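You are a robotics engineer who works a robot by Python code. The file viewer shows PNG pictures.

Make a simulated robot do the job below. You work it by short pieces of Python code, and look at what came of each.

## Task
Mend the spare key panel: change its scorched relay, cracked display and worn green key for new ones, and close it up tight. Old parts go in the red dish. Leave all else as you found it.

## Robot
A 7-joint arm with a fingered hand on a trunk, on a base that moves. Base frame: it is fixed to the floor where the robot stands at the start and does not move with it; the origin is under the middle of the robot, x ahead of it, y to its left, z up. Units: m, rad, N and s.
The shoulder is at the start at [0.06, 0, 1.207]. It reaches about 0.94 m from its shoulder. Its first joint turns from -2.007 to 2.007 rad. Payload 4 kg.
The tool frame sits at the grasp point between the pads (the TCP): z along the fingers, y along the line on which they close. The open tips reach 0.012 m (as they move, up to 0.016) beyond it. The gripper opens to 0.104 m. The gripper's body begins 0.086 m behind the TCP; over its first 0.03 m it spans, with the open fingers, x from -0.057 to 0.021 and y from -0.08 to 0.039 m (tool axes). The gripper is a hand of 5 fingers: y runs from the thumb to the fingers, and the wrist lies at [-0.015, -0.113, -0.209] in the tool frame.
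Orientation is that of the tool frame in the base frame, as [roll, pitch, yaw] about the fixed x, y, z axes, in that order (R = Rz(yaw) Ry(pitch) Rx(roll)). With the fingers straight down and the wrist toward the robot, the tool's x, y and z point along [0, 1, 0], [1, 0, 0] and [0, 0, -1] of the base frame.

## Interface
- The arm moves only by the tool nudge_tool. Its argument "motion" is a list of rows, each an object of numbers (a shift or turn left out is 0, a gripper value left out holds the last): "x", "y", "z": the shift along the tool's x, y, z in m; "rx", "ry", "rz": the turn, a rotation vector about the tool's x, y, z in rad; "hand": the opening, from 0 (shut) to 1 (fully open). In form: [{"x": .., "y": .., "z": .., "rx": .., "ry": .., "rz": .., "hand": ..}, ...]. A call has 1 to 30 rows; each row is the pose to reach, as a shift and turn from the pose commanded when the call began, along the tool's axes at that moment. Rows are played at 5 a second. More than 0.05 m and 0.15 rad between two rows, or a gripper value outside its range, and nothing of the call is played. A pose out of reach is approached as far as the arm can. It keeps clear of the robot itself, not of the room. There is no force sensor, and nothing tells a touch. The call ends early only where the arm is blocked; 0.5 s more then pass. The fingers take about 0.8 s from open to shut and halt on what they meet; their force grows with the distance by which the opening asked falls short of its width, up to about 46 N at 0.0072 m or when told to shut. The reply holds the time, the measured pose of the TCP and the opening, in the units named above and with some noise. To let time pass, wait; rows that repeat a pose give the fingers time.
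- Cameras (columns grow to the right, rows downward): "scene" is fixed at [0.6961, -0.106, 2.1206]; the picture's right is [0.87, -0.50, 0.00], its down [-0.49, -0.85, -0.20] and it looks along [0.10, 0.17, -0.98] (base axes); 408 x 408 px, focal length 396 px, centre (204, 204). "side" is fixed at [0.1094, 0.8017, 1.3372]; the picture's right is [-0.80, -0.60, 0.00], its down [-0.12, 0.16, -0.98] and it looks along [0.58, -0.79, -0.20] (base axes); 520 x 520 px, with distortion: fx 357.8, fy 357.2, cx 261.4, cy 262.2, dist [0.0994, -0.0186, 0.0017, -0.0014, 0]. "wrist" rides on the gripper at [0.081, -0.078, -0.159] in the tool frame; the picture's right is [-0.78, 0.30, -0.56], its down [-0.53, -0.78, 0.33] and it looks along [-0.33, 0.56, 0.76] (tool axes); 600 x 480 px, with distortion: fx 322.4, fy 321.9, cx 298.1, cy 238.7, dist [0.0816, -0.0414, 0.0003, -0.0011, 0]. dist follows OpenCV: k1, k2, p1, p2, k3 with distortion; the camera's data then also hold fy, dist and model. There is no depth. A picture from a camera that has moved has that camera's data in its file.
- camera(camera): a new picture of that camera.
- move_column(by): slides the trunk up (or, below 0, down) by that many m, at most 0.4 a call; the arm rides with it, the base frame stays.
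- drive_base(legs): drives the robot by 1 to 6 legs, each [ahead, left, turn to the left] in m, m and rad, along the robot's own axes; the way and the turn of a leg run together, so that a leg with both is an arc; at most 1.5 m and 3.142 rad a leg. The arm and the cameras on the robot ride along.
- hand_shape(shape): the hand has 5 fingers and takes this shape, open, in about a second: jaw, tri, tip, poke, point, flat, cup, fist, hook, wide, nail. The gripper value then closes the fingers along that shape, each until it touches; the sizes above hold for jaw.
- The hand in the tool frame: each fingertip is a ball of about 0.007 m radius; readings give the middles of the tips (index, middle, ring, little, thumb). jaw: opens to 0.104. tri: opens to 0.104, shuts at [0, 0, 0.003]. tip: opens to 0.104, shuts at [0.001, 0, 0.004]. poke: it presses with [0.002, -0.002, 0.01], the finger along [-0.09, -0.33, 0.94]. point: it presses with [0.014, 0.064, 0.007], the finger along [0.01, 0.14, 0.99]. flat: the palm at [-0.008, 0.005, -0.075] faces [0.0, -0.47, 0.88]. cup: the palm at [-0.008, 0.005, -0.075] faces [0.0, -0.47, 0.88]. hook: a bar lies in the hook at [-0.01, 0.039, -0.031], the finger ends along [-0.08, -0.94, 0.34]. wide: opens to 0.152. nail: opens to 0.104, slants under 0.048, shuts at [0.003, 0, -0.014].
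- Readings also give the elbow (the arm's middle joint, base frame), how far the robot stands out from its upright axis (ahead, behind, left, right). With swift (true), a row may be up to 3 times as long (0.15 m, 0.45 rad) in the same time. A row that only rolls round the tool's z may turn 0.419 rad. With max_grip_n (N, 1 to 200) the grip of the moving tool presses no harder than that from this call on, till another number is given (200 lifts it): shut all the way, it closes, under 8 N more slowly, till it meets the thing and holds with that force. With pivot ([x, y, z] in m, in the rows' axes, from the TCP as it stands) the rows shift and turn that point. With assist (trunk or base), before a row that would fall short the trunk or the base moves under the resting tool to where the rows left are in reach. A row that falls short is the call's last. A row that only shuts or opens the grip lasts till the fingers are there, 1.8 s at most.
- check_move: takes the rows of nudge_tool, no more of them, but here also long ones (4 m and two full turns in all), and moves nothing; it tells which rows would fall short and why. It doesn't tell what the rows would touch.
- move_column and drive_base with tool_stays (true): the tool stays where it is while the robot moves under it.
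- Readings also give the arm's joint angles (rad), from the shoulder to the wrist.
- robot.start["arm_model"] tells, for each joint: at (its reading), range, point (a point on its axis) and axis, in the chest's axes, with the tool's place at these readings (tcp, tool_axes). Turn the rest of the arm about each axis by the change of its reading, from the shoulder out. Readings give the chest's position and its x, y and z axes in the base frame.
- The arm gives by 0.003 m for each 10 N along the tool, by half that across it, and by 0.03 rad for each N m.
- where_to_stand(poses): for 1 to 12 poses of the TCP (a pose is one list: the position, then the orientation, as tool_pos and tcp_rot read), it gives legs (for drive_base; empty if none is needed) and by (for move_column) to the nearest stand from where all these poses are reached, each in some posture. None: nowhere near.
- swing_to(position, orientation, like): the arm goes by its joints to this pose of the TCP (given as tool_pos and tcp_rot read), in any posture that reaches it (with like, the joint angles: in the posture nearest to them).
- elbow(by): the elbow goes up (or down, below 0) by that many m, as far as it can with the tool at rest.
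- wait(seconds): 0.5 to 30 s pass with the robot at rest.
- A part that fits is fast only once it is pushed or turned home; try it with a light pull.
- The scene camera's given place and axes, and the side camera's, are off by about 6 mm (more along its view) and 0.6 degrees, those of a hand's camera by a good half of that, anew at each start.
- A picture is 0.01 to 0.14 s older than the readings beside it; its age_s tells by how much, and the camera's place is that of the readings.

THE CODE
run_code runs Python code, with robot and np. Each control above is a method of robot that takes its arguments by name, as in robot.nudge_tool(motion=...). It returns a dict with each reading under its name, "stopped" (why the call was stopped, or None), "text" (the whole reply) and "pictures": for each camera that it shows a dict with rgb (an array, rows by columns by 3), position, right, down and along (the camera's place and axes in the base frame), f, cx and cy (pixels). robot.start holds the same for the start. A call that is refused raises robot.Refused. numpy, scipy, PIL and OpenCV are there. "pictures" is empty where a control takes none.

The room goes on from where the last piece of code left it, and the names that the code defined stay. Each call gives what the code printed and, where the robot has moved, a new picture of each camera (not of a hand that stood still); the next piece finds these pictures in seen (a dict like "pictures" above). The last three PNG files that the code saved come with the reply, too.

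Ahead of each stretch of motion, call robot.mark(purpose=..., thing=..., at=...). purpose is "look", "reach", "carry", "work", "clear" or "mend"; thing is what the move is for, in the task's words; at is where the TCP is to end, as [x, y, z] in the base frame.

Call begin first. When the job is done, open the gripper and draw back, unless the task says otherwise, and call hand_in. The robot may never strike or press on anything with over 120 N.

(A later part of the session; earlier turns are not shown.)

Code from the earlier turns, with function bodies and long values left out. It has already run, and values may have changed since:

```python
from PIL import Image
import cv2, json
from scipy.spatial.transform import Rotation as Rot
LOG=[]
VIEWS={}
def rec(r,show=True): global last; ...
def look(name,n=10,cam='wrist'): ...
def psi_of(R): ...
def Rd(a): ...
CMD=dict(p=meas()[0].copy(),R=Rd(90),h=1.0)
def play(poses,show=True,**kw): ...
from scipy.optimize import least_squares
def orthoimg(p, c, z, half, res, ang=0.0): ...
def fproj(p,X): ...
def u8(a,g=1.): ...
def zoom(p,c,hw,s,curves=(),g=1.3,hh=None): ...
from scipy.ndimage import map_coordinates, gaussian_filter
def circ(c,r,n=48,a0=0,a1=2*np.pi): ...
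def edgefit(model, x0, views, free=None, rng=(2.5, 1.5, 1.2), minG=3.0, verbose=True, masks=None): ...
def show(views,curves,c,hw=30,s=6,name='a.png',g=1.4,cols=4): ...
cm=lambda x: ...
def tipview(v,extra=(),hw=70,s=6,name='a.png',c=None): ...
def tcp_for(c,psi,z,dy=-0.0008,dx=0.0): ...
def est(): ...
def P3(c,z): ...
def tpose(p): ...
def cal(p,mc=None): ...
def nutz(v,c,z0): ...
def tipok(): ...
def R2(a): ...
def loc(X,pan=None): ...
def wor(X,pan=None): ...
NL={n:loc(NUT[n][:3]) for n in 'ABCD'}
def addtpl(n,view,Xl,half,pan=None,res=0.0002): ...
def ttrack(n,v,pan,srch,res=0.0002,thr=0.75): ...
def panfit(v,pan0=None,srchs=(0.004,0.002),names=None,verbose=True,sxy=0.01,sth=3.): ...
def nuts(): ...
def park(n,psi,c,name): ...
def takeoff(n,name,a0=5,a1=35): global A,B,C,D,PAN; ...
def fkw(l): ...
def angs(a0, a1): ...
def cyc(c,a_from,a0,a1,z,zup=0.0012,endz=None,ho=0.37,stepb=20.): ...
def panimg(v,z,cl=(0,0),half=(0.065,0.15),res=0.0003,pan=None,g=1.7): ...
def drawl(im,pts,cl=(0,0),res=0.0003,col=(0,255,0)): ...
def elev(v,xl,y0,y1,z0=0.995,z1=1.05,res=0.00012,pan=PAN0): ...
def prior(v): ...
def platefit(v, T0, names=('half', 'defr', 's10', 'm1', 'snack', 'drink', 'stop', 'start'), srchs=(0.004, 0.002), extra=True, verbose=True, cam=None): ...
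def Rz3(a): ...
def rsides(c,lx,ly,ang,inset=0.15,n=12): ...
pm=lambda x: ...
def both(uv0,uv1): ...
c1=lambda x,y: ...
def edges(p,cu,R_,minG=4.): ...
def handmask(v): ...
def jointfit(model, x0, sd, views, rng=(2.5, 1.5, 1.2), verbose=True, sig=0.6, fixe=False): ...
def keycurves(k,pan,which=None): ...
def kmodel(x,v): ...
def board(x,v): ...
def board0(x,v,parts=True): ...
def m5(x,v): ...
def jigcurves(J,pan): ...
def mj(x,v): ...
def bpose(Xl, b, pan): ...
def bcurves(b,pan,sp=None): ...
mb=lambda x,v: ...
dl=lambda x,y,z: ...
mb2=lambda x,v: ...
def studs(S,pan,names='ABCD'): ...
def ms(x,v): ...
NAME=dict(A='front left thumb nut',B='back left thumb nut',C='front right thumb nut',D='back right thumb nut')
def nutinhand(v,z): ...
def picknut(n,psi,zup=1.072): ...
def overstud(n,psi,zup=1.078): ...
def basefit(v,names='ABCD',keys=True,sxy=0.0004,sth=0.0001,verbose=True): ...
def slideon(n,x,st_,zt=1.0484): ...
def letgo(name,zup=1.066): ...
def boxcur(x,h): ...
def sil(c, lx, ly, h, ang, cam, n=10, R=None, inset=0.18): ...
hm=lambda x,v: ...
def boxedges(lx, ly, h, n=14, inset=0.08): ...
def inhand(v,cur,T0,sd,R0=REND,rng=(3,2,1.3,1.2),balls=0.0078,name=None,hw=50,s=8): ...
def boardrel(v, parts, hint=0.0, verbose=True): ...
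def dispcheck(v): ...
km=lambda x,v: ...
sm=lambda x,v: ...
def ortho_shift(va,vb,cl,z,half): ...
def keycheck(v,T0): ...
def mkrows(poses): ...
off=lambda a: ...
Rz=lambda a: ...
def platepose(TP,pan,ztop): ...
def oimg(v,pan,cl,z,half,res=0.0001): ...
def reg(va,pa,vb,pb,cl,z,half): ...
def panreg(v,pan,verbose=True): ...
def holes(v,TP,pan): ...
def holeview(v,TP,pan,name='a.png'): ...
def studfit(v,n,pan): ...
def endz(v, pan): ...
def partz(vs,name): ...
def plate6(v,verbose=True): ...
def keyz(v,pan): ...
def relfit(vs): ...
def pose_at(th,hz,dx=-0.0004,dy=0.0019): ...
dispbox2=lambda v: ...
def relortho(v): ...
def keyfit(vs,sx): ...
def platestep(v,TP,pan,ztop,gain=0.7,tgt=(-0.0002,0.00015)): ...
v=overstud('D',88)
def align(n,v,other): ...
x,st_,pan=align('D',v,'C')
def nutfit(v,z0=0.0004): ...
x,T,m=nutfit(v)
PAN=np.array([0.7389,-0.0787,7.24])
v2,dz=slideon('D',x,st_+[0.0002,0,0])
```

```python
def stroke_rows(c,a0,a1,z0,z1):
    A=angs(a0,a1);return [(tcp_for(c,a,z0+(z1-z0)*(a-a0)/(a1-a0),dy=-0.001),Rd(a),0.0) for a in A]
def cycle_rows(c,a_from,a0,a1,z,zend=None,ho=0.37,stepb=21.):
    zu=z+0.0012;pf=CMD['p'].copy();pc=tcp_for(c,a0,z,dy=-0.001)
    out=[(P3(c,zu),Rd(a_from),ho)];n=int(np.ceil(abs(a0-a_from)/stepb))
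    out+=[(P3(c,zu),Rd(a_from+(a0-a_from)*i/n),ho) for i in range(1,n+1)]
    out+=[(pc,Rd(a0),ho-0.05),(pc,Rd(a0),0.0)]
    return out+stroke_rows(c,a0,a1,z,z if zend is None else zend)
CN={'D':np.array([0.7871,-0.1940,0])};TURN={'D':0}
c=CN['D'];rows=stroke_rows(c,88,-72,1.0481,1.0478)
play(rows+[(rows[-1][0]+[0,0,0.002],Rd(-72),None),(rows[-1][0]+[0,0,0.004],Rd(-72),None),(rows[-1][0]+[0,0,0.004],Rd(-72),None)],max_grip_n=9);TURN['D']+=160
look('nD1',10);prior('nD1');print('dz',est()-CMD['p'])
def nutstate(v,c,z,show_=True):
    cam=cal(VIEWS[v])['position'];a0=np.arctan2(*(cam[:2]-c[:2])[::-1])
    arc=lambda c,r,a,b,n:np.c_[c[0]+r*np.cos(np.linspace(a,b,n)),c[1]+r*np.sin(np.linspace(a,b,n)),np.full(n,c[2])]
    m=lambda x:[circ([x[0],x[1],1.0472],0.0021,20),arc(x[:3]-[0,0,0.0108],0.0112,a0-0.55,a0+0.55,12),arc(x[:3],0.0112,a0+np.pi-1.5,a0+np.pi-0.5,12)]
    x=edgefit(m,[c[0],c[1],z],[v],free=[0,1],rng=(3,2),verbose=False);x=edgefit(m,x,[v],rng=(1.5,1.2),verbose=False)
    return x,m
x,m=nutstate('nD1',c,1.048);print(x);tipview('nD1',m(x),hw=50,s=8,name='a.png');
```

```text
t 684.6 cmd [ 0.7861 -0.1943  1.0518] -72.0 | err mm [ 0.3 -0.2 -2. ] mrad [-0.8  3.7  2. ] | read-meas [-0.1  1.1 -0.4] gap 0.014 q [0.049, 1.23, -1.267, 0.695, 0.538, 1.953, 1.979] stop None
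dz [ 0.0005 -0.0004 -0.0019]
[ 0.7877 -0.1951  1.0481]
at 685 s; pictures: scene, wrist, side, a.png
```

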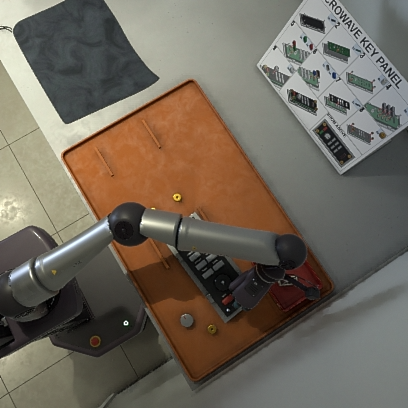

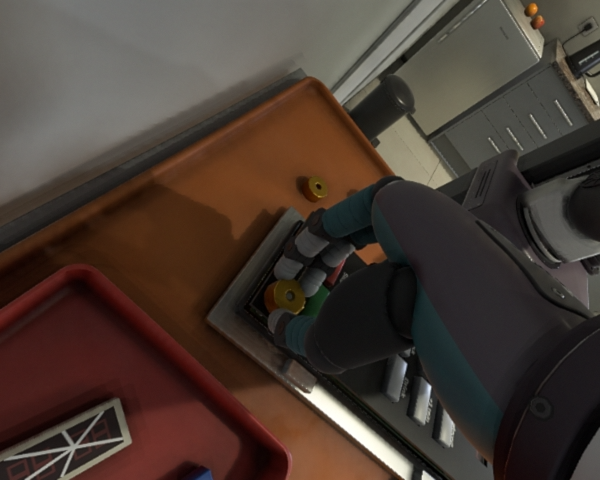

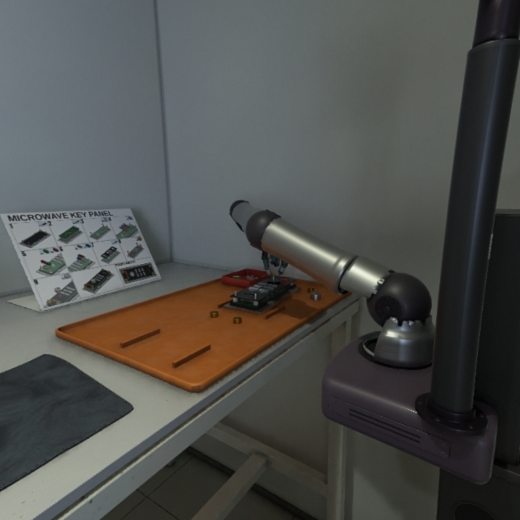

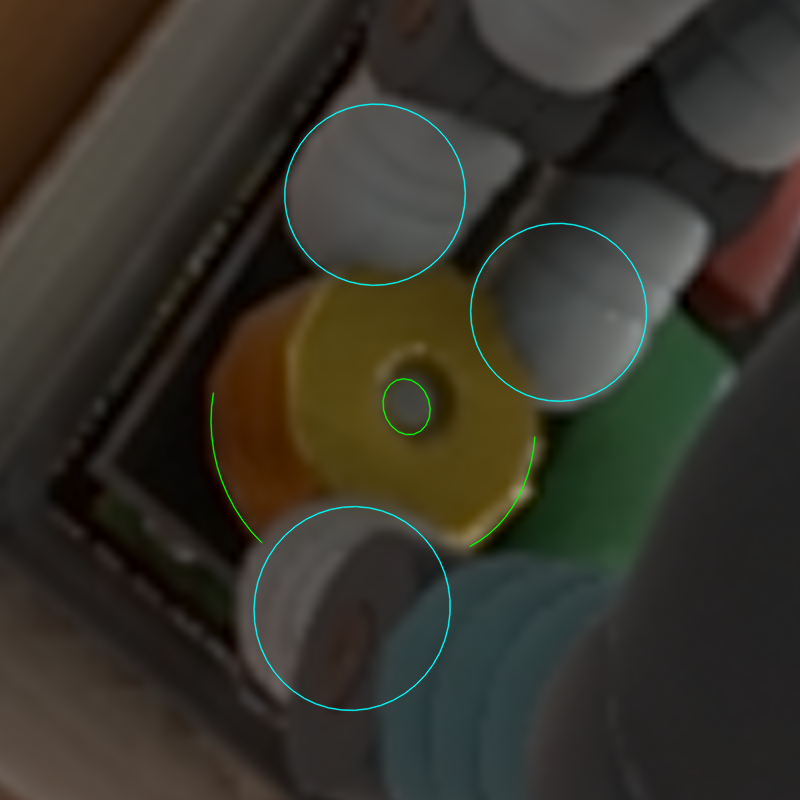

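```python
CN['D']=np.array([0.7873,-0.1945,0])
ZMIN={'C':1.0467,'D':1.0467,'A':1.044,'B':1.044}
def ztop(n,extra=0): return max(1.0484-0.0008*(TURN[n]+extra)/360,1.0442)
def run(n,k,a0,a1,grip=9,tag=''):
    for i in range(k):
        c=CN[n];z0=max(ztop(n)+0.0001,ZMIN[n]);z1=max(ztop(n,a0-a1)+0.0001,ZMIN[n])
        rows=cycle_rows(c,round(psi_of(CMD['R']),2),a0,a1,z0,z1)
        if len(rows)>30:
            j=[q for q,r_ in enumerate(rows) if r_[2]==0.0][0];play(rows[:j],show=False,max_grip_n=grip);play(rows[j:],show=False,max_grip_n=grip)
        else:play(rows,show=False,max_grip_n=grip)
        TURN[n]+=a0-a1;v='n%s_%d'%(n,TURN[n]);look(v,6);prior(v);x,m=nutstate(v,c,ztop(n));mp,mR=LOG[-1]['meas']
        print(v,'t',last['clock'],'nut',np.round(x,4),'expected z',round(ztop(n),4),'gap',last['finger_gap'],'err',np.round((est()-CMD['p'])*1e3,1),'yaw',round(Rot.from_matrix(mR@CMD['R'].T).as_rotvec()[2]*1e3,1),'q6',last['joint angles'][5])
        if last['finger_gap']<0.009 or np.linalg.norm(x[:2]-c[:2])>0.003:print('check!');break
    tipview(v,m(x),hw=50,s=8,name='a.png');return v
v=run('D',4,90,-68)
```

```text
nD_318 t 694.9 nut [ 0.7884 -0.1951  1.047 ] expected z 1.0477 gap 0.0114 err [ 1.9 -1.7  0.9] yaw 7.9 q6 1.892
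nD_476 t 705.4 nut [ 0.7873 -0.1941  1.0465] expected z 1.0473 gap 0.0132 err [0.5 0.3 1.5] yaw 7.8 q6 1.892
nD_634 t 715.8 nut [ 0.7887 -0.1957  1.0462] expected z 1.047 gap 0.0166 err [ 1.6 -0.6  0.1] yaw 5.9 q6 1.894
nD_792 t 726.1 nut [ 0.7884 -0.1958  1.0457] expected z 1.0466 gap 0.0163 err [ 1.5 -0.5  1. ] yaw 8.0 q6 1.894
at 726 s; pictures: scene, wrist, side, a.png
```

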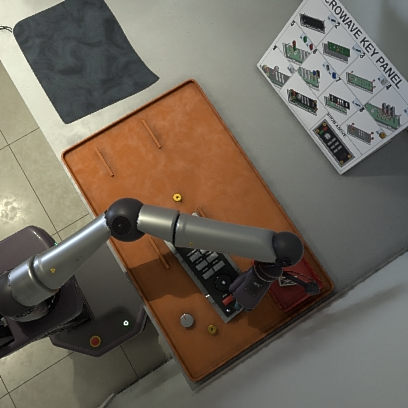

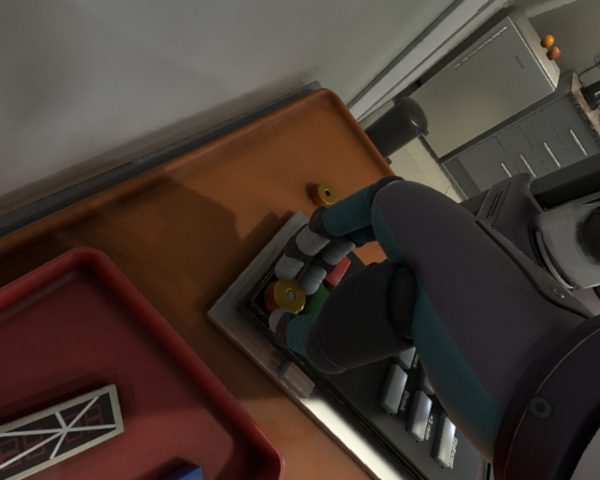

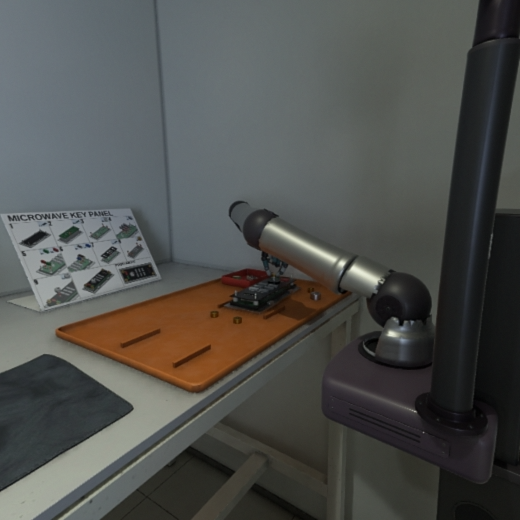

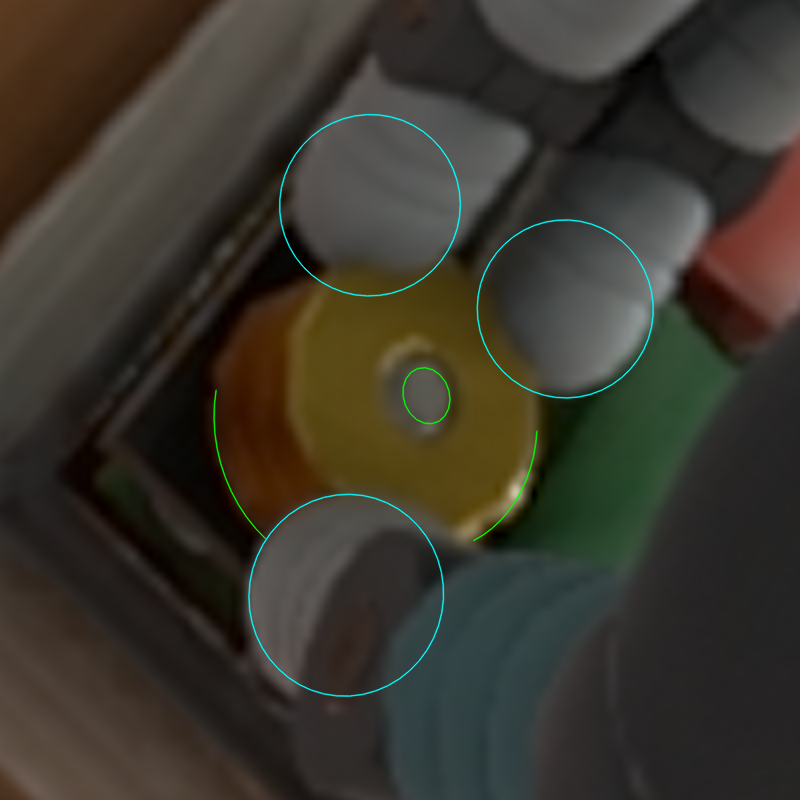

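```python
for vv in['a0','a1','b0','d0','c0']:
    st=VIEWS[vv]['st'];c0=np.array(st['cmd'][0]);
    try:x,m=nutstate(vv,c0,1.044);print(vv,np.round(c0,4),round(psi_of(st['cmd'][1])),st['finger_gap'],np.round(x,4))
    except Exception as ex:print(vv,ex)
print(basefit(v,names='',keys=False,sxy=0.002,sth=0.0002),wor(NL['D'],VIEWS[v]['pan']))
CN['D']=np.array([0.7877,-0.1949,0])
v=run('D',4,90,-68)
```

```text
a0 [0.6885 0.0423 1.07  ] -70 0.0417 [0.6886 0.0425 1.0442]
a1 [0.6876 0.0416 1.0448] -64 0.0143 [0.6884 0.0415 1.0446]
b0 [0.7537 0.0454 1.0448] 35 0.0337 [0.7535 0.0456 1.0437]
d0 [ 0.7663 -0.1959  1.045 ] 73 0.0349 [ 0.7664 -0.1956  1.0431]
c0 [ 0.7008 -0.1993  1.045 ] 27 0.0313 [ 0.7006 -0.1986  1.0435]
joint [738.76 -81.47   7.39] n [28] med 0.2
[ 0.7388 -0.0815  7.3931] [ 0.7869 -0.1969  1.0442]
nD_950 t 736.5 nut [ 0.7892 -0.1945  1.0454] expected z 1.0463 gap 0.0154 err [1.6 0.  1.3] yaw 5.3 q6 1.887
nD_1108 t 746.9 nut [ 0.7889 -0.1951  1.0446] expected z 1.0459 gap 0.0158 err [1.7 0.1 1.6] yaw 8.0 q6 1.892
nD_1266 t 757.2 nut [ 0.7877 -0.1951  1.0444] expected z 1.0456 gap 0.017 err [ 0.7 -0.9  2.6] yaw 12.3 q6 1.887
nD_1424 t 767.6 nut [ 0.7881 -0.1953  1.0442] expected z 1.0452 gap 0.0167 err [ 0.1 -0.   2.9] yaw 8.4 q6 1.89
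at 768 s; pictures: scene, wrist, side, a.png
```

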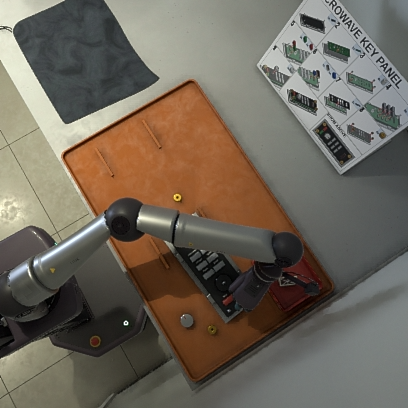

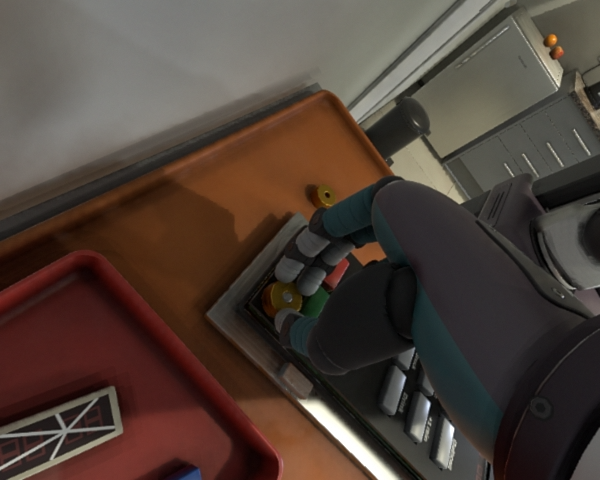

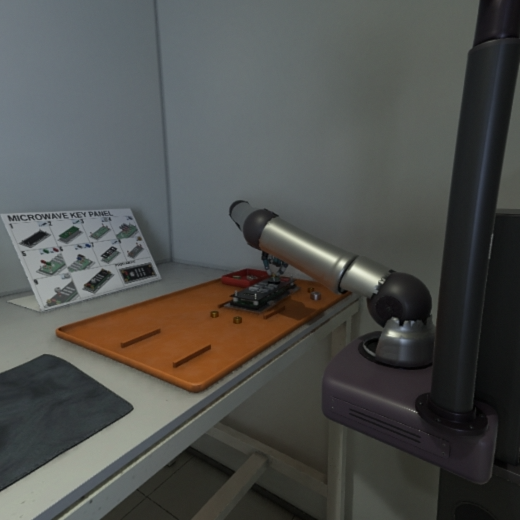

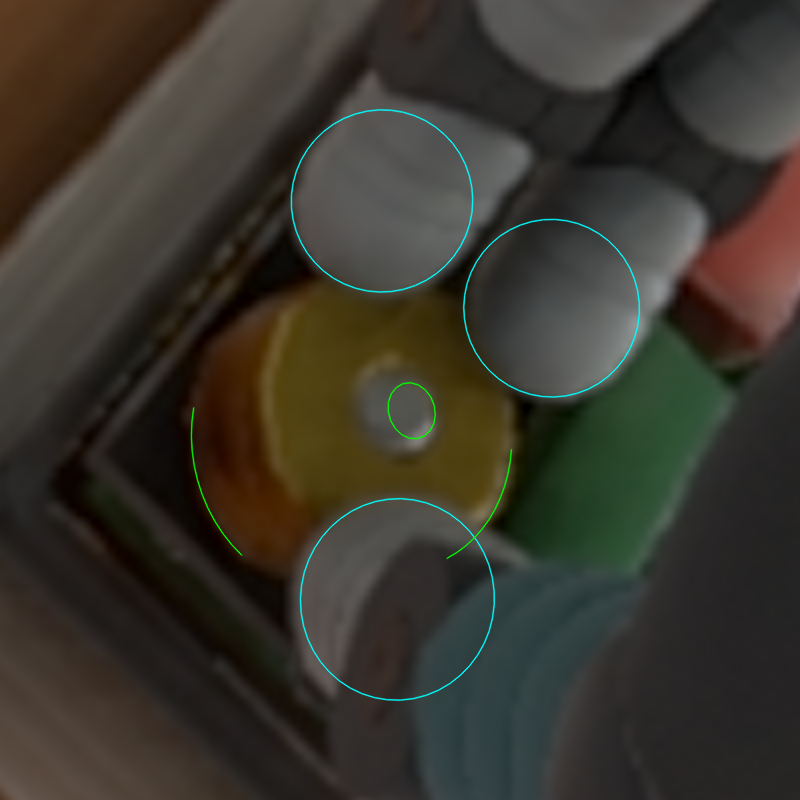

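```python
def regrip(n,a0,z,grip,zu=1.0485,ho=0.33):
    c=CN[n];a_from=round(psi_of(CMD['R']),2);pc=tcp_for(c,a0,z,dy=-0.001)
    out=[(P3(c,max(zu,z)),Rd(a_from),ho)];k=max(1,int(np.ceil(abs(a0-a_from)/20)))
    out+=[(P3(c,max(zu,z)),Rd(a_from+(a0-a_from)*i/k),ho) for i in range(1,k+1)]
    out+=[(pc,Rd(a0),ho-0.03),(pc,Rd(a0),0.0)];play(out,show=False,max_grip_n=grip)
def turn(n,a1,step=13.):
    a0=psi_of(CMD['R']);z=CMD['p'][2];k=int(np.ceil(abs(a1-a0)/step-1e-6))
    play([(tcp_for(CN[n],a0+(a1-a0)*i/k,z,dy=-0.001),Rd(a0+(a1-a0)*i/k),0.0) for i in range(1,k+1)],show=False)
def facets(v,c,z,show_=False):
    # phase of the nut's 12 flats in the world, from the radius of its visible rims
    x,m=nutstate(v,c,z);p=cal(VIEWS[v]);cam=p['position'];a0=np.arctan2(*(cam[:2]-x[:2])[::-1]);res=[]
    for zz,lo,hi in((x[2]-0.0106,-0.95,0.6),(x[2],np.pi-1.55,np.pi-0.55)):
        A=a0+np.linspace(lo,hi,40);rr=np.linspace(0.0095,0.013,57)
        X=np.stack([x[0]+rr[None]*np.cos(A)[:,None],x[1]+rr[None]*np.sin(A)[:,None],np.full((40,57),zz)],-1);uv=fproj(p,X.reshape(-1,3)).reshape(40,57,2)
        pr=np.stack([map_coordinates(p['f32'][...,k],[uv[...,1],uv[...,0]],order=3,prefilter=False) for k in range(3)],-1)
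        yl=(pr[...,0]+pr[...,1])/2-pr[...,2];g=yl[:,:-8]-yl[:,8:];w=np.clip(g-0.6*g.max(1,keepdims=True),0,None);r_=(w*rr[4:-4]).sum(1)/w.sum(1)
        u=(A-A.mean())/np.ptp(A);B=np.c_[np.ones(40),u,u*u,np.cos(12*A),np.sin(12*A)];k_=np.linalg.lstsq(B,r_,rcond=None)[0]
        res.append(complex(k_[3],k_[4]))
    return x,[(round(np.degrees(np.angle(q))/12%30,1),round(abs(q)*1e3,2)) for q in res]
def probe(n,tag):
    v='t%s_%s'%(n,tag);look(v,10);prior(v);x,f=facets(v,CN[n],1.044);mp,mR=LOG[-1]['meas']
    print(v,'psi',round(psi_of(CMD['R']),1),'nut',np.round(x,4),'flats',f,'gap',last['finger_gap'],'err',np.round((est()-CMD['p'])*1e3,1),'yaw',round(Rot.from_matrix(mR@CMD['R'].T).as_rotvec()[2]*1e3,1),'tips x',[last['fingertips'][i][0] for i in(0,1,4)]);return v
def pics(vs,name='a.png'):Image.fromarray(np.hstack([zoom(cal(VIEWS[v]),(287,298),32,9,g=2.0) for v in vs])).save(name)
CN['D']=np.array([0.7879,-0.1950,0])
regrip('D',-20,1.0443,12);v1=probe('D','a');turn('D',-35,8);v2=probe('D','b');turn('D',-65,15);v3=probe('D','c');pics([v1,v2,v3])
```

```text
code184:17: RuntimeWarning: invalid value encountered in divide
  yl=(pr[...,0]+pr[...,1])/2-pr[...,2];g=yl[:,:-8]-yl[:,8:];w=np.clip(g-0.6*g.max(1,keepdims=True),0,None);r_=(w*rr[4:-4]).sum(1)/w.sum(1)
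tD_a psi -20.0 nut [ 0.788  -0.1956  1.0439] flats [(np.float64(nan), nan), (np.float64(16.9), 0.19)] gap 0.0155 err [ 0.8  0.6 -0. ] yaw 1.6 tips x [0.0076, -0.0074, -0.0001]
tD_b psi -35.0 nut [ 0.7875 -0.1956  1.0438] flats [(np.float64(12.8), 0.24), (np.float64(12.2), 0.19)] gap 0.0121 err [1.8 0.6 0.7] yaw 4.9 tips x [0.0091, -0.0095, -0.0022]
tD_c psi -65.0 nut [ 0.787  -0.195   1.0446] flats [(np.float64(1.1), 0.11), (np.float64(15.6), 0.2)] gap 0.0118 err [0.7 0.1 1.2] yaw 7.8 tips x [0.0091, -0.0094, -0.0033]
at 772 s; pictures: scene, wrist, side, a.png
```

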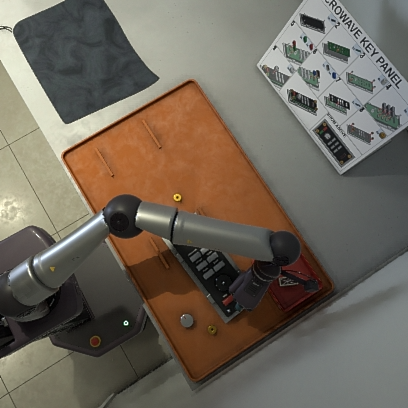

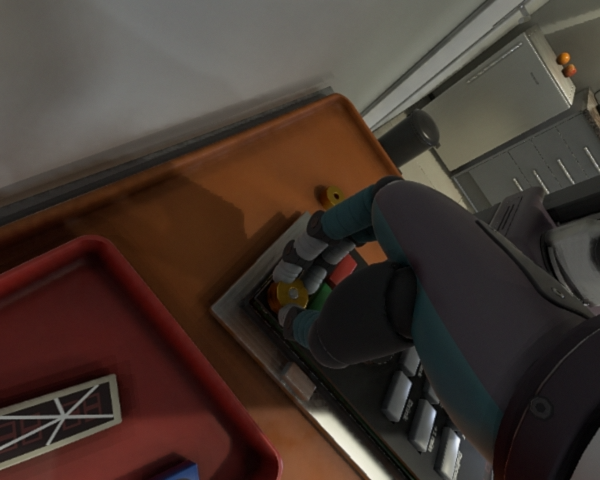

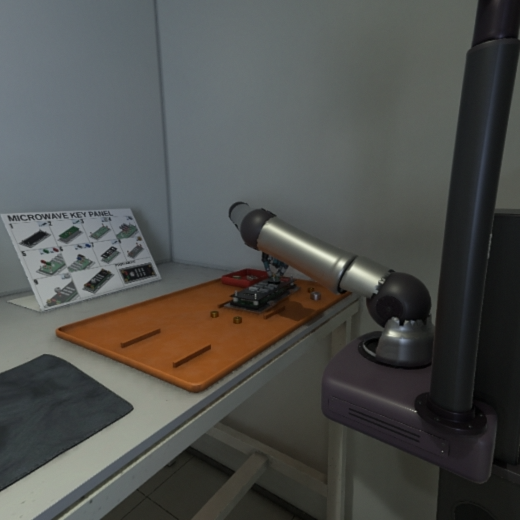

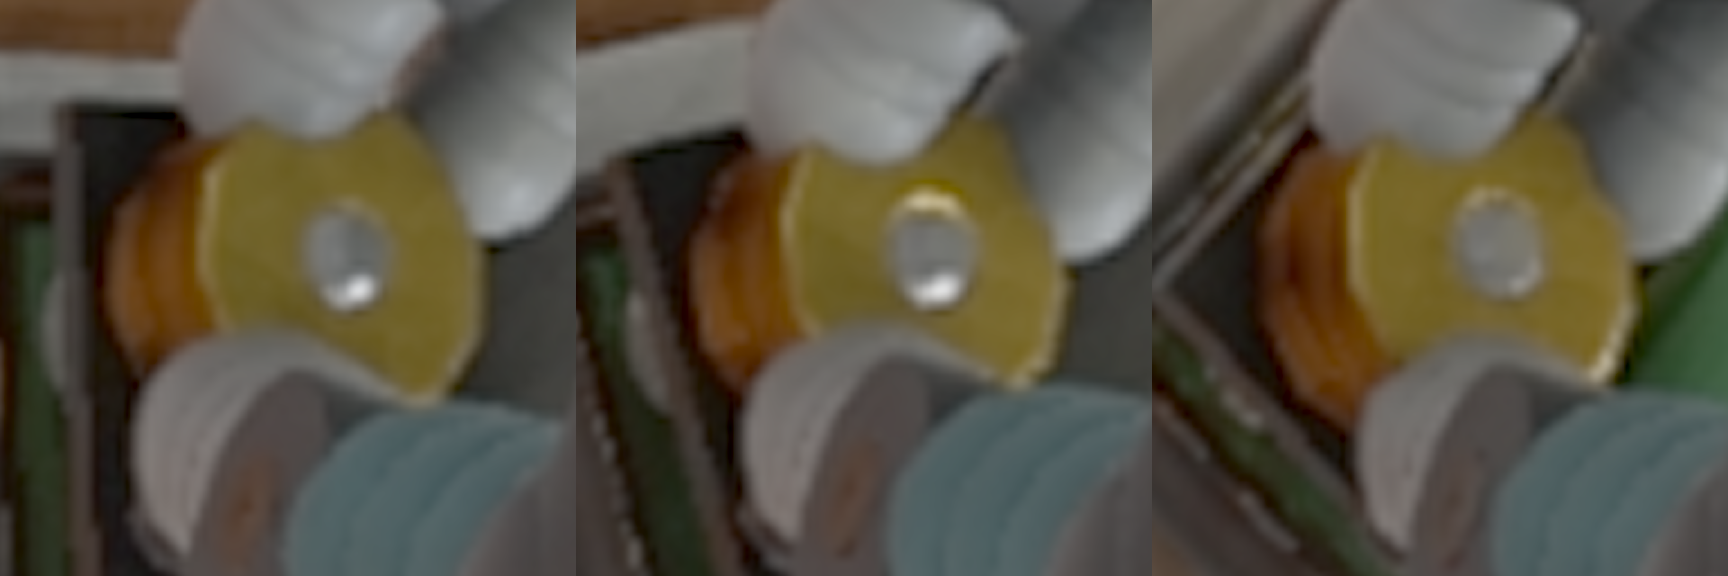

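```python
for k in VIEWS:
    if k.startswith('nD_'):print(k,[VIEWS[k]['st']['fingertips'][i][0] for i in(0,1,4)])
regrip('D',-20,1.0438,22);vs=[probe('D','d')]
for a,tg in((-34,'e'),(-47,'f'),(-60,'g')):turn('D',a,7);vs.append(probe('D',tg))
Image.fromarray(np.hstack([u8(orthoimg(cal(VIEWS[v_]),nutstate(v_,CN['D'],1.044)[0][:2],1.0438,0.019,0.00008,0),2.0) for v_ in vs])).save('a.png')
```

```text
nD_318 [0.0093, -0.0093, -0.0019]
nD_476 [0.0082, -0.0093, -0.0008]
nD_634 [0.0091, -0.0095, -0.0036]
nD_792 [0.0088, -0.0095, -0.0001]
nD_950 [0.0087, -0.0087, -0.0005]
nD_1108 [0.0089, -0.0079, -0.0008]
nD_1266 [0.0089, -0.0088, 0.0012]
nD_1424 [0.0086, -0.0088, -0.0033]
tD_d psi -20.0 nut [ 0.7875 -0.1947  1.0436] flats [(np.float64(nan), nan), (np.float64(3.7), 0.12)] gap 0.0175 err [1.9 1.2 1.3] yaw 2.0 tips x [0.0086, -0.0078, -0.0002]
tD_e psi -34.0 nut [ 0.7885 -0.1953  1.0439] flats [(np.float64(nan), nan), (np.float64(22.6), 0.44)] gap 0.0102 err [ 5.1  0.4 -0.1] yaw 12.2 tips x [0.0095, -0.0085, 0.0007]
tD_f psi -47.0 nut [ 0.7898 -0.1945  1.0443] flats [(np.float64(nan), nan), (np.float64(12.4), 0.27)] gap 0.0101 err [ 6.  -0.6 -1.4] yaw 14.0 tips x [0.01, -0.0086, -0.0005]
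tD_g psi -60.0 nut [ 0.7925 -0.1966  1.0494] flats [(np.float64(nan), nan), (np.float64(nan), nan)] gap 0.0058 err [ 2.3 -4.7  0.5] yaw 8.9 tips x [0.0084, -0.0097, 0.0044]
at 778 s; pictures: scene, wrist, side, a.png
```

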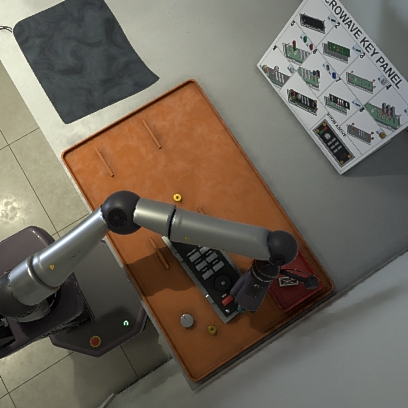

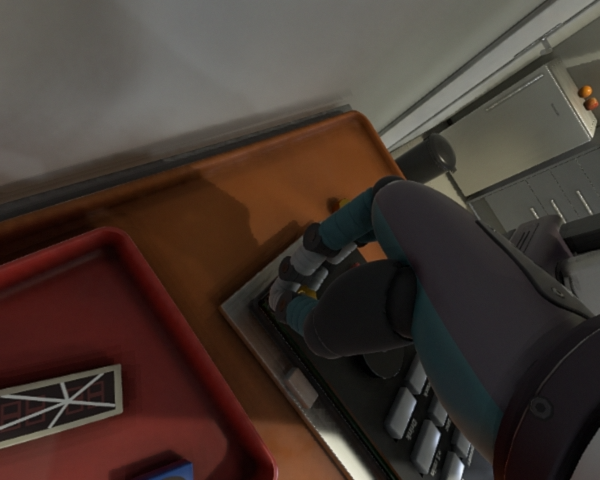

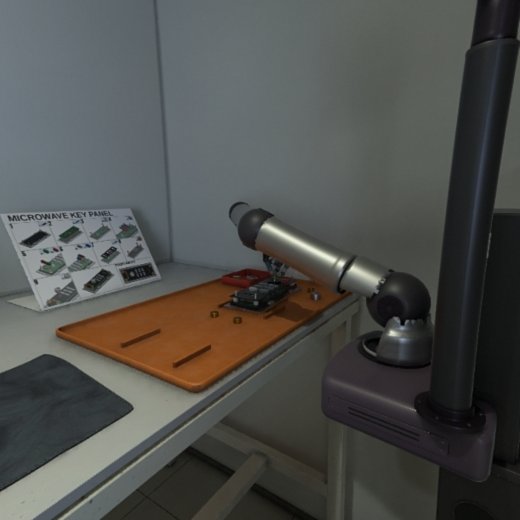

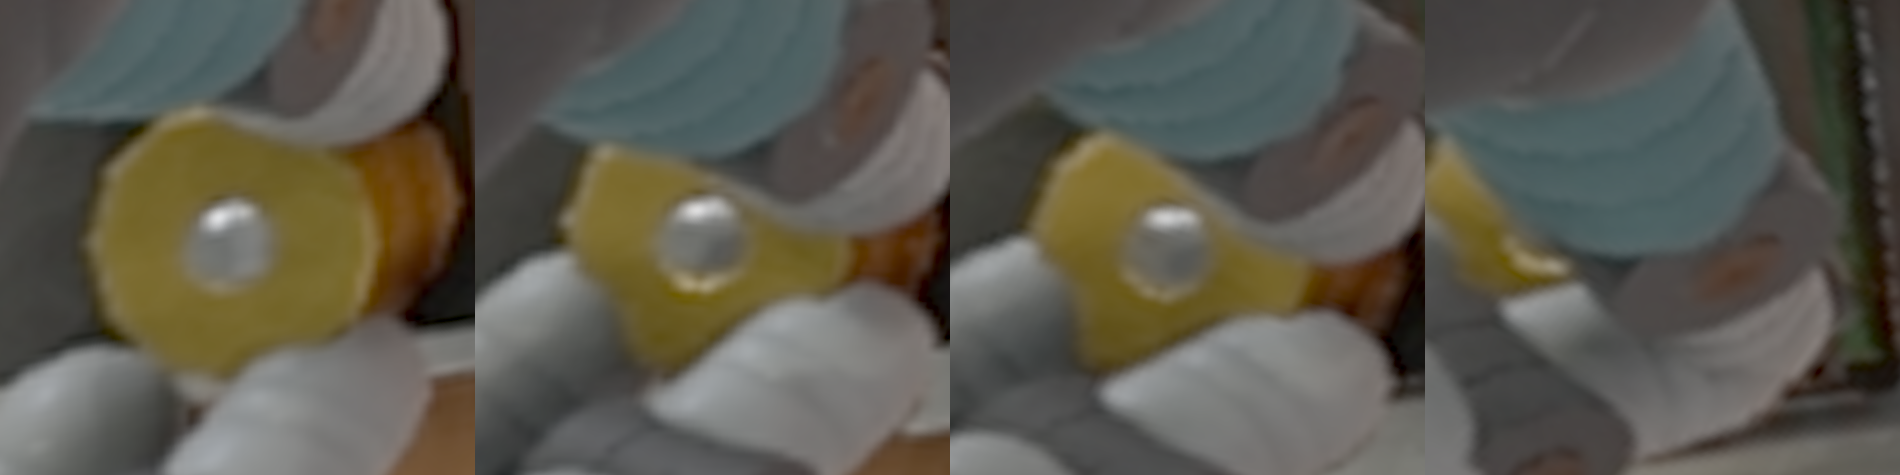

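```python
c=CN['D'];play([(P3(c,1.046),Rd(-60),0.36),(P3(c,1.0495),Rd(-40),0.37),(P3(c,1.0495),Rd(-20),0.37),(P3(c,1.0495),Rd(-20),0.37)],show=False,max_grip_n=12)
v=probe('D','h');print(basefit(v,names='',keys=True,sxy=0.004,sth=0.001))
x,m=nutstate(v,wor(NL['D'],VIEWS[v]['pan']),1.044);print(x)
Image.fromarray(np.hstack([u8(orthoimg(cal(VIEWS[v_]),nutstate(v_,x if v_==v else CN['D'],1.044)[0][:2],1.0438,0.019,0.00008,0),2.0) for v_ in ['tD_a','tD_c','tD_d',v]])).save('a.png')
```

```text
Traceback (most recent call last):
  File "code186", line 2, in <module>
    c=CN['D'];play([(P3(c,1.046),Rd(-60),0.36),(P3(c,1.0495),Rd(-40),0.37),(P3(c,1.0495),Rd(-20),0.37),(P3(c,1.0495),Rd(-20),0.37)],show=False,max_grip_n=12)
              ~~~~^^^^^^^^^^^^^^^^^^^^^^^^^^^^^^^^^^^^^^^^^^^^^^^^^^^^^^^^^^^^^^^^^^^^^^^^^^^^^^^^^^^^^^^^^^^^^^^^^^^^^^^^^^^^^^^^^^^^^^^^^^^^^^^^^^^^^^^^^^^
  File "code10", line 38, in play
    r=rec(robot.nudge_tool(motion=mkrows(part),**kw),False)
          ~~~~~~~~~~~~~~~~^^^^^^^^^^^^^^^^^^^^^^^^^^
Refused: row 2 steps farther than a row can; nothing moved
at 778 s; pictures: scene, wrist, side
```

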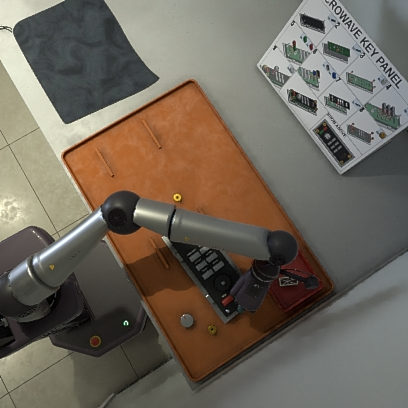

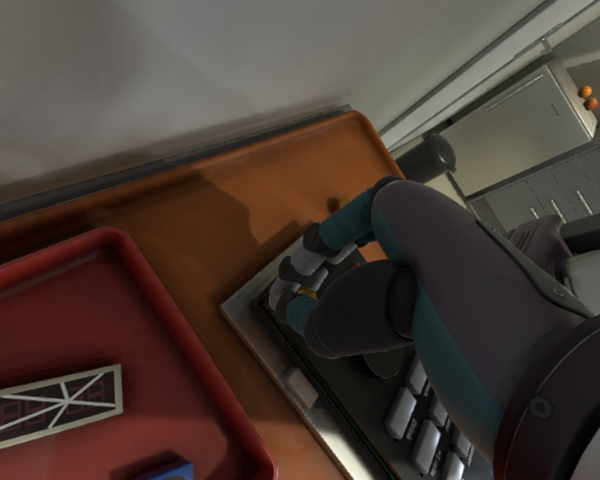

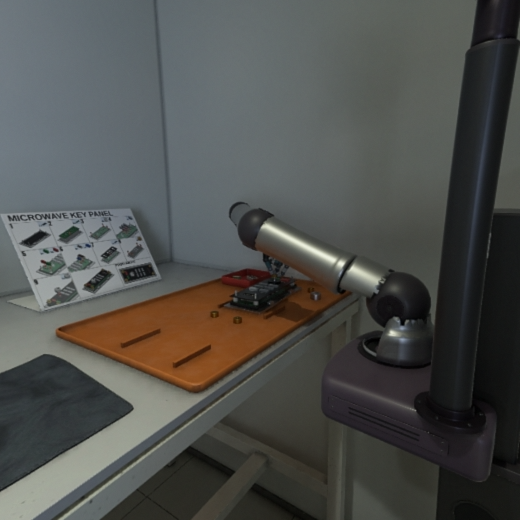

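```python
p0=CMD['p'].copy()
play([(p0,Rd(-60),0.36),(P3(c,1.0495),Rd(-57),0.37),(P3(c,1.0495),Rd(-39),0.37),(P3(c,1.0495),Rd(-20),0.37),(P3(c,1.0495),Rd(-20),0.37)],show=False,max_grip_n=12)
v=probe('D','h');print(basefit(v,names='',keys=True,sxy=0.004,sth=0.001))
x,m=nutstate(v,wor(NL['D'],VIEWS[v]['pan']),1.044);print(x)
Image.fromarray(np.hstack([u8(orthoimg(cal(VIEWS[v_]),nutstate(v_,x if v_==v else CN['D'],1.044)[0][:2],1.0438,0.019,0.00008,0),2.0) for v_ in ['tD_a','tD_c','tD_d',v]])).save('a.png')
```

```text
tD_h psi -20.0 nut [ 0.7871 -0.1934  1.0434] flats [(np.float64(6.4), 0.02), (np.float64(2.0), 0.12)] gap 0.039 err [1.3 0.3 0.3] yaw -0.4 tips x [0.0091, -0.009, 0.0001]
joint [739.85 -79.93   6.64] n [39] med 0.14
[ 0.7399 -0.0799  6.6435]
[ 0.7854 -0.1949  1.044 ]
at 780 s; pictures: scene, wrist, side, a.png
```

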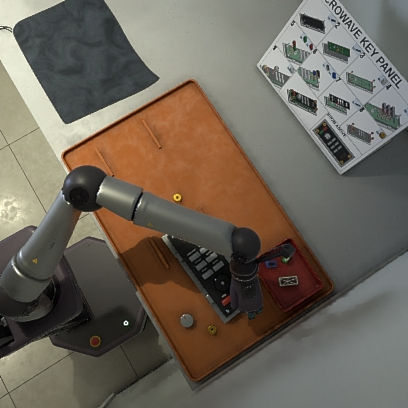

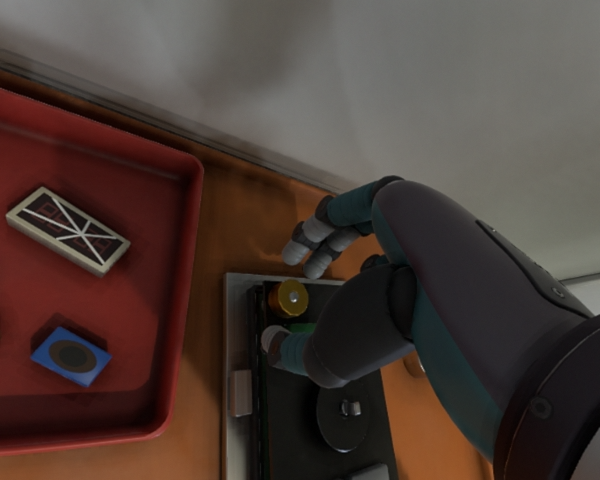

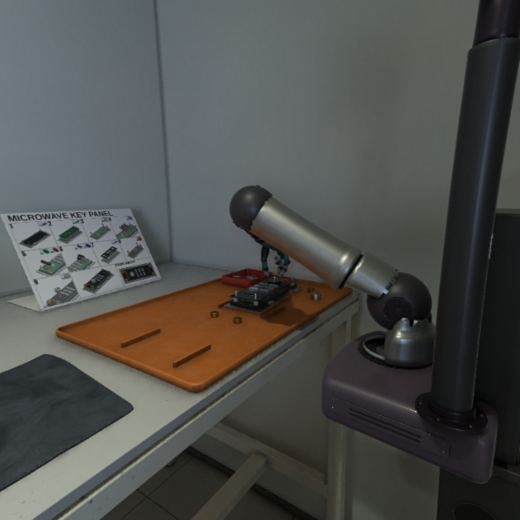

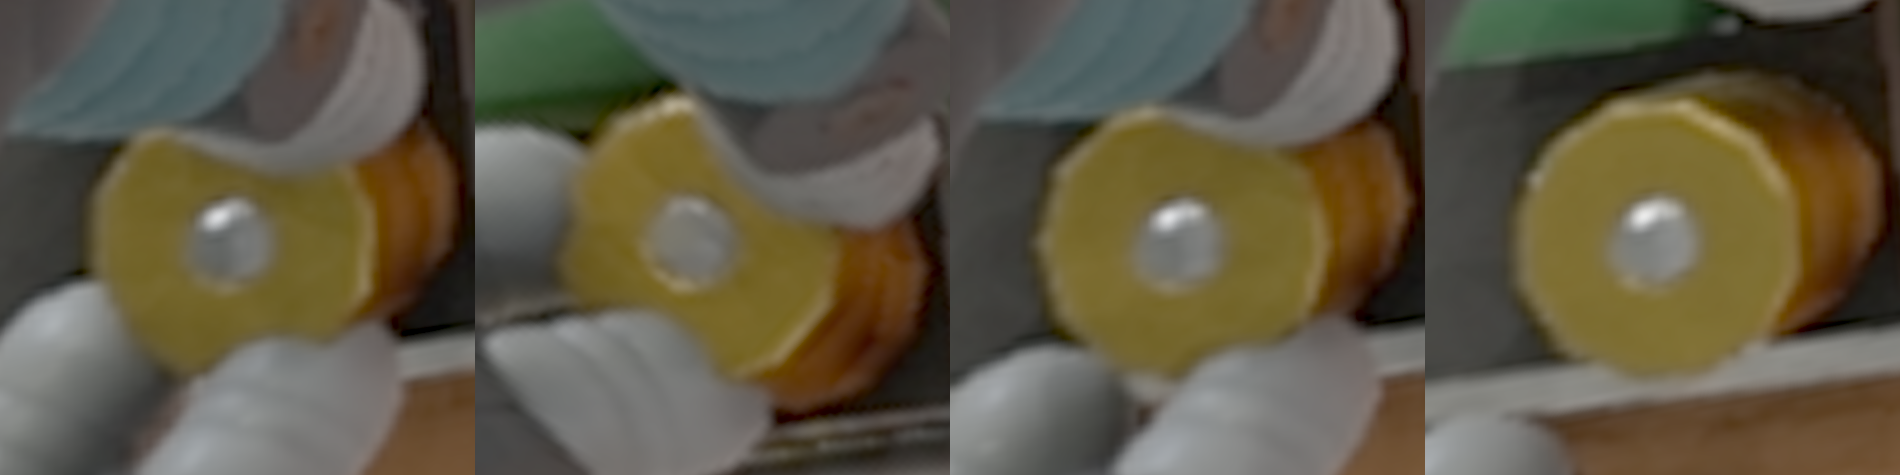

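```python
def nutphase(v,c,z,name=None):
    p=cal(VIEWS[v]);cam=p['position'];MK=handmask(v)
    # coarse centre from the yellow top face
    o=orthoimg(p,np.array(c[:2]),z,0.02,0.0002,0);ye=((o[...,1]-o[...,2])/(o.sum(2)+20)>0.17)&(o[...,1]/(o[...,0]+1)>0.72)&(o[...,1]/(o[...,0]+1)<1.02)
    k=np.hypot(*np.mgrid[-54:55,-54:55]);ker=((k<53)&(k>20)).astype(np.float32);s=cv2.filter2D(ye.astype(np.float32),-1,ker,borderType=cv2.BORDER_CONSTANT)
    iy,ix=np.unravel_index(s.argmax(),s.shape);x=np.array([c[0]+(ix-100)*0.0002,c[1]-(iy-100)*0.0002,z])
    a0=np.arctan2(*(cam[:2]-x[:2])[::-1]);tot=0;det=[]
    arc=lambda c,r,a,b,n:np.c_[c[0]+r*np.cos(np.linspace(a,b,n)),c[1]+r*np.sin(np.linspace(a,b,n)),np.full(n,c[2])]
    m=lambda x:[arc(x[:3]-[0,0,0.0106],0.0112,a0-1.3,a0+1.3,30),arc(x[:3],0.0112,a0+np.pi-1.4,a0+np.pi+1.4,30)]
    x=edgefit(m,x,[v],free=[0,1],rng=(2,1.3),verbose=False)
    for zz,lo,hi in((z-0.0106,-1.35,1.35),(z-0.0003,np.pi-1.45,np.pi+1.45)):
        A=a0+np.linspace(lo,hi,110);rr=np.linspace(0.0097,0.0129,65)
        X=np.stack([x[0]+rr[None]*np.cos(A)[:,None],x[1]+rr[None]*np.sin(A)[:,None],np.full((110,65),zz)],-1);uv=fproj(p,X.reshape(-1,3)).reshape(110,65,2)
        pr=np.stack([map_coordinates(p['f32'][...,k],[uv[...,1],uv[...,0]],order=3,prefilter=False) for k in range(3)],-1)
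        yl=0.6*pr[...,0]+0.4*pr[...,1];g=np.abs(yl[:,:-12]-yl[:,12:]);w=np.clip(g-0.7*g.max(1,keepdims=True),0,None)+1e-9;r_=(w*rr[6:-6]).sum(1)/w.sum(1)
        ti=np.round(uv[:,32]).astype(int);ok=(~MK[ti[:,1],ti[:,0]])&(g.max(1)>6)&(np.abs(r_-0.0113)<0.001)
        if ok.sum()<25:det.append(None);continue
        B=np.c_[np.ones(110),np.cos(A),np.sin(A),np.cos(2*A),np.sin(2*A),np.cos(12*A),np.sin(12*A)][ok]
        k_=least_squares(lambda q:B@q-r_[ok]*1e3,np.r_[11.3,np.zeros(6)],loss='cauchy',f_scale=0.1).x;q=complex(k_[5],k_[6]);tot+=q*ok.sum();det.append((round(float(np.degrees(np.angle(q))/12%30),1),round(abs(q),2),int(ok.sum())))
    ph=float(np.degrees(np.angle(tot))/12%30)
    im=u8(orthoimg(p,x[:2],z,0.019,0.00008,0),2.0).copy()
    for j in range(12):a=np.radians(ph+30*j);cv2.circle(im,(int(238+158*np.cos(a)),int(238-158*np.sin(a))),3,(0,255,255),-1)
    return x,ph,det,im
ims=[]
for vv,cc,zz in(('tD_h',CN['D'],1.0438),('a0',[0.6886,0.0425],1.044),('b0',[0.7535,0.0456],1.044),('d0',[0.7664,-0.1956],1.044)):
    x,ph,det,im=nutphase(vv,cc,zz);print(vv,x,round(ph,1),det);ims.append(im)
Image.fromarray(np.hstack(ims)).save('a.png')
# the first loosening, for the grip and the yaw it took
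i0=[i for i,l in enumerate(LOG) if l is VIEWS['a1']['st']][0]
for l in LOG[i0-1:i0+4]:print(l['clock'],np.round(l['cmd'][0],4),round(psi_of(l['cmd'][1])),l['finger_gap'],round(Rot.from_matrix(l['meas'][1]@l['cmd'][1].T).as_rotvec()[2]*1e3,1),[l['fingertips'][i][0] for i in(0,1,4)])
```

```text
tD_h [ 0.7853 -0.1951  1.0438] 17.5 [(16.4, 0.12, 49), (18.2, 0.1, 89)]
a0 [0.6888 0.0426 1.044 ] 2.0 [(28.4, 0.15, 31), (3.4, 0.12, 88)]
b0 [0.7537 0.0459 1.044 ] 2.7 [(3.1, 0.12, 79), (2.5, 0.13, 110)]
d0 [ 0.766  -0.1951  1.044 ] 5.3 [(3.7, 0.21, 31), (6.4, 0.19, 47)]
24.2 [0.6885 0.0423 1.07  ] -70 0.0417 0.6 [0.009, -0.0097, -0.0002]
27.2 [0.6876 0.0416 1.0448] -64 0.0143 1.6 [0.0087, -0.0082, -0.0003]
32.3 [0.689  0.0424 1.0458] 116 0.0131 0.9 [0.0087, -0.0076, -0.0023]
36.8 [0.6876 0.0416 1.0458] -64 0.0329 4.7 [0.0084, -0.0084, -0.0001]
38.3 [0.6876 0.0416 1.0458] -64 0.0146 6.4 [0.0092, -0.0087, -0.0006]
at 780 s; pictures: a.png
```

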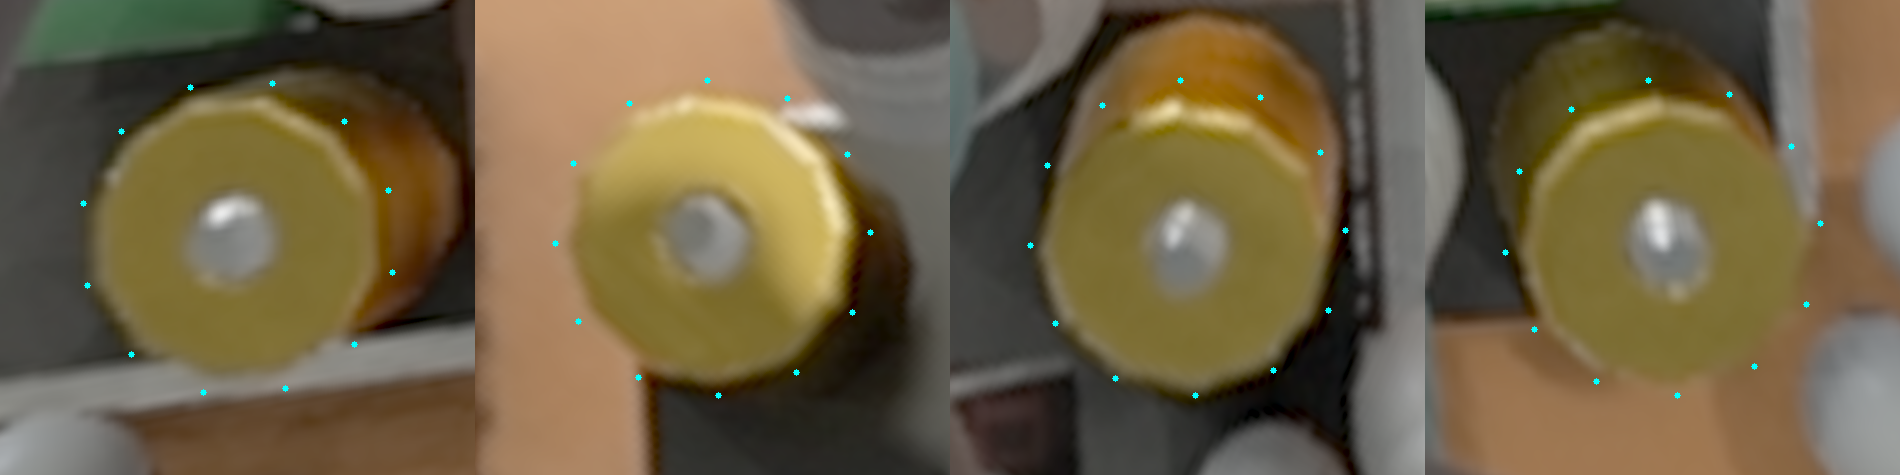

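```python
PH={'D':[17.5]};CN['D']=np.array([0.7855,-0.1951,0]);PAN=np.array([0.7392,-0.0796,6.7])
def snug(n,a0,a1,z,grip,zu=1.0495):
    # hand open at a0 over the nut: grip, turn, open, roll back, read the angle
    c=CN[n];pc=tcp_for(c,a0,z,dy=-0.001);k=int(np.ceil(abs(a1-a0)/9))
    rows=[(pc,Rd(a0),0.31),(pc,Rd(a0),0.0)]+[(tcp_for(c,a0+(a1-a0)*i/k,z,dy=-0.001),Rd(a0+(a1-a0)*i/k),0.0) for i in range(1,k+1)]
    play(rows,show=False,max_grip_n=grip);mp,mR=LOG[-1]['meas'];L=LOG[-1]
    info='gap %.4f err %s yaw %.1f tips %s'%(L['finger_gap'],np.round((est()-CMD['p'])*1e3,1),Rot.from_matrix(mR@CMD['R'].T).as_rotvec()[2]*1e3,[L['fingertips'][i][0] for i in(0,1,4)])
    return info
def backread(n,a0,zu=1.0495,ho=0.35):
    c=CN[n];a1=round(psi_of(CMD['R']),2);k=int(np.ceil(abs(a0-a1)/20));p0=CMD['p'].copy()
    play([(p0,Rd(a1),ho),(P3(c,zu),Rd(a1),ho)]+[(P3(c,zu),Rd(a1+(a0-a1)*i/k),ho) for i in range(1,k+1)],show=False)
    v='s%s_%d'%(n,len(PH.setdefault(n,[])));look(v,10);prior(v);x,ph,det,im=nutphase(v,c,1.0438);xs,m=nutstate(v,x,1.0438)
    d_=None if not PH[n] else round((ph-PH[n][-1]+25)%30-25,1);PH[n].append(ph)
    print(v,'t',last['clock'],'centre',np.round(x[:2],4),'z',round(xs[2],4),'phase',round(ph,1),'change',d_,det);CN[n]=np.r_[0.4*c[:2]+0.6*x[:2],0];return im
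ims=[]
for i in range(2):
    print(snug('D',-20 if i==0 else -17,-68,1.0442,13));ims.append(backread('D',-17))
Image.fromarray(np.hstack(ims)).save('a.png')
```

```text
gap 0.0099 err [ 1.5 -2.4 -0.3] yaw 2.1 tips [0.0085, -0.0095, -0.0001]
sD_1 t 785.6 centre [ 0.7856 -0.1951] z 1.0441 phase 18.0 change 0.5 [(12.8, 0.15, 43), (19.5, 0.18, 103)]
gap 0.0096 err [ 0.6 -0.9  1. ] yaw -2.9 tips [0.0089, -0.0084, 0.0002]
sD_2 t 791.0 centre [ 0.7849 -0.1962] z 1.044 phase 22.7 change 4.8 [(23.1, 0.2, 39), (22.5, 0.11, 101)]
at 791 s; pictures: scene, wrist, side, a.png
```

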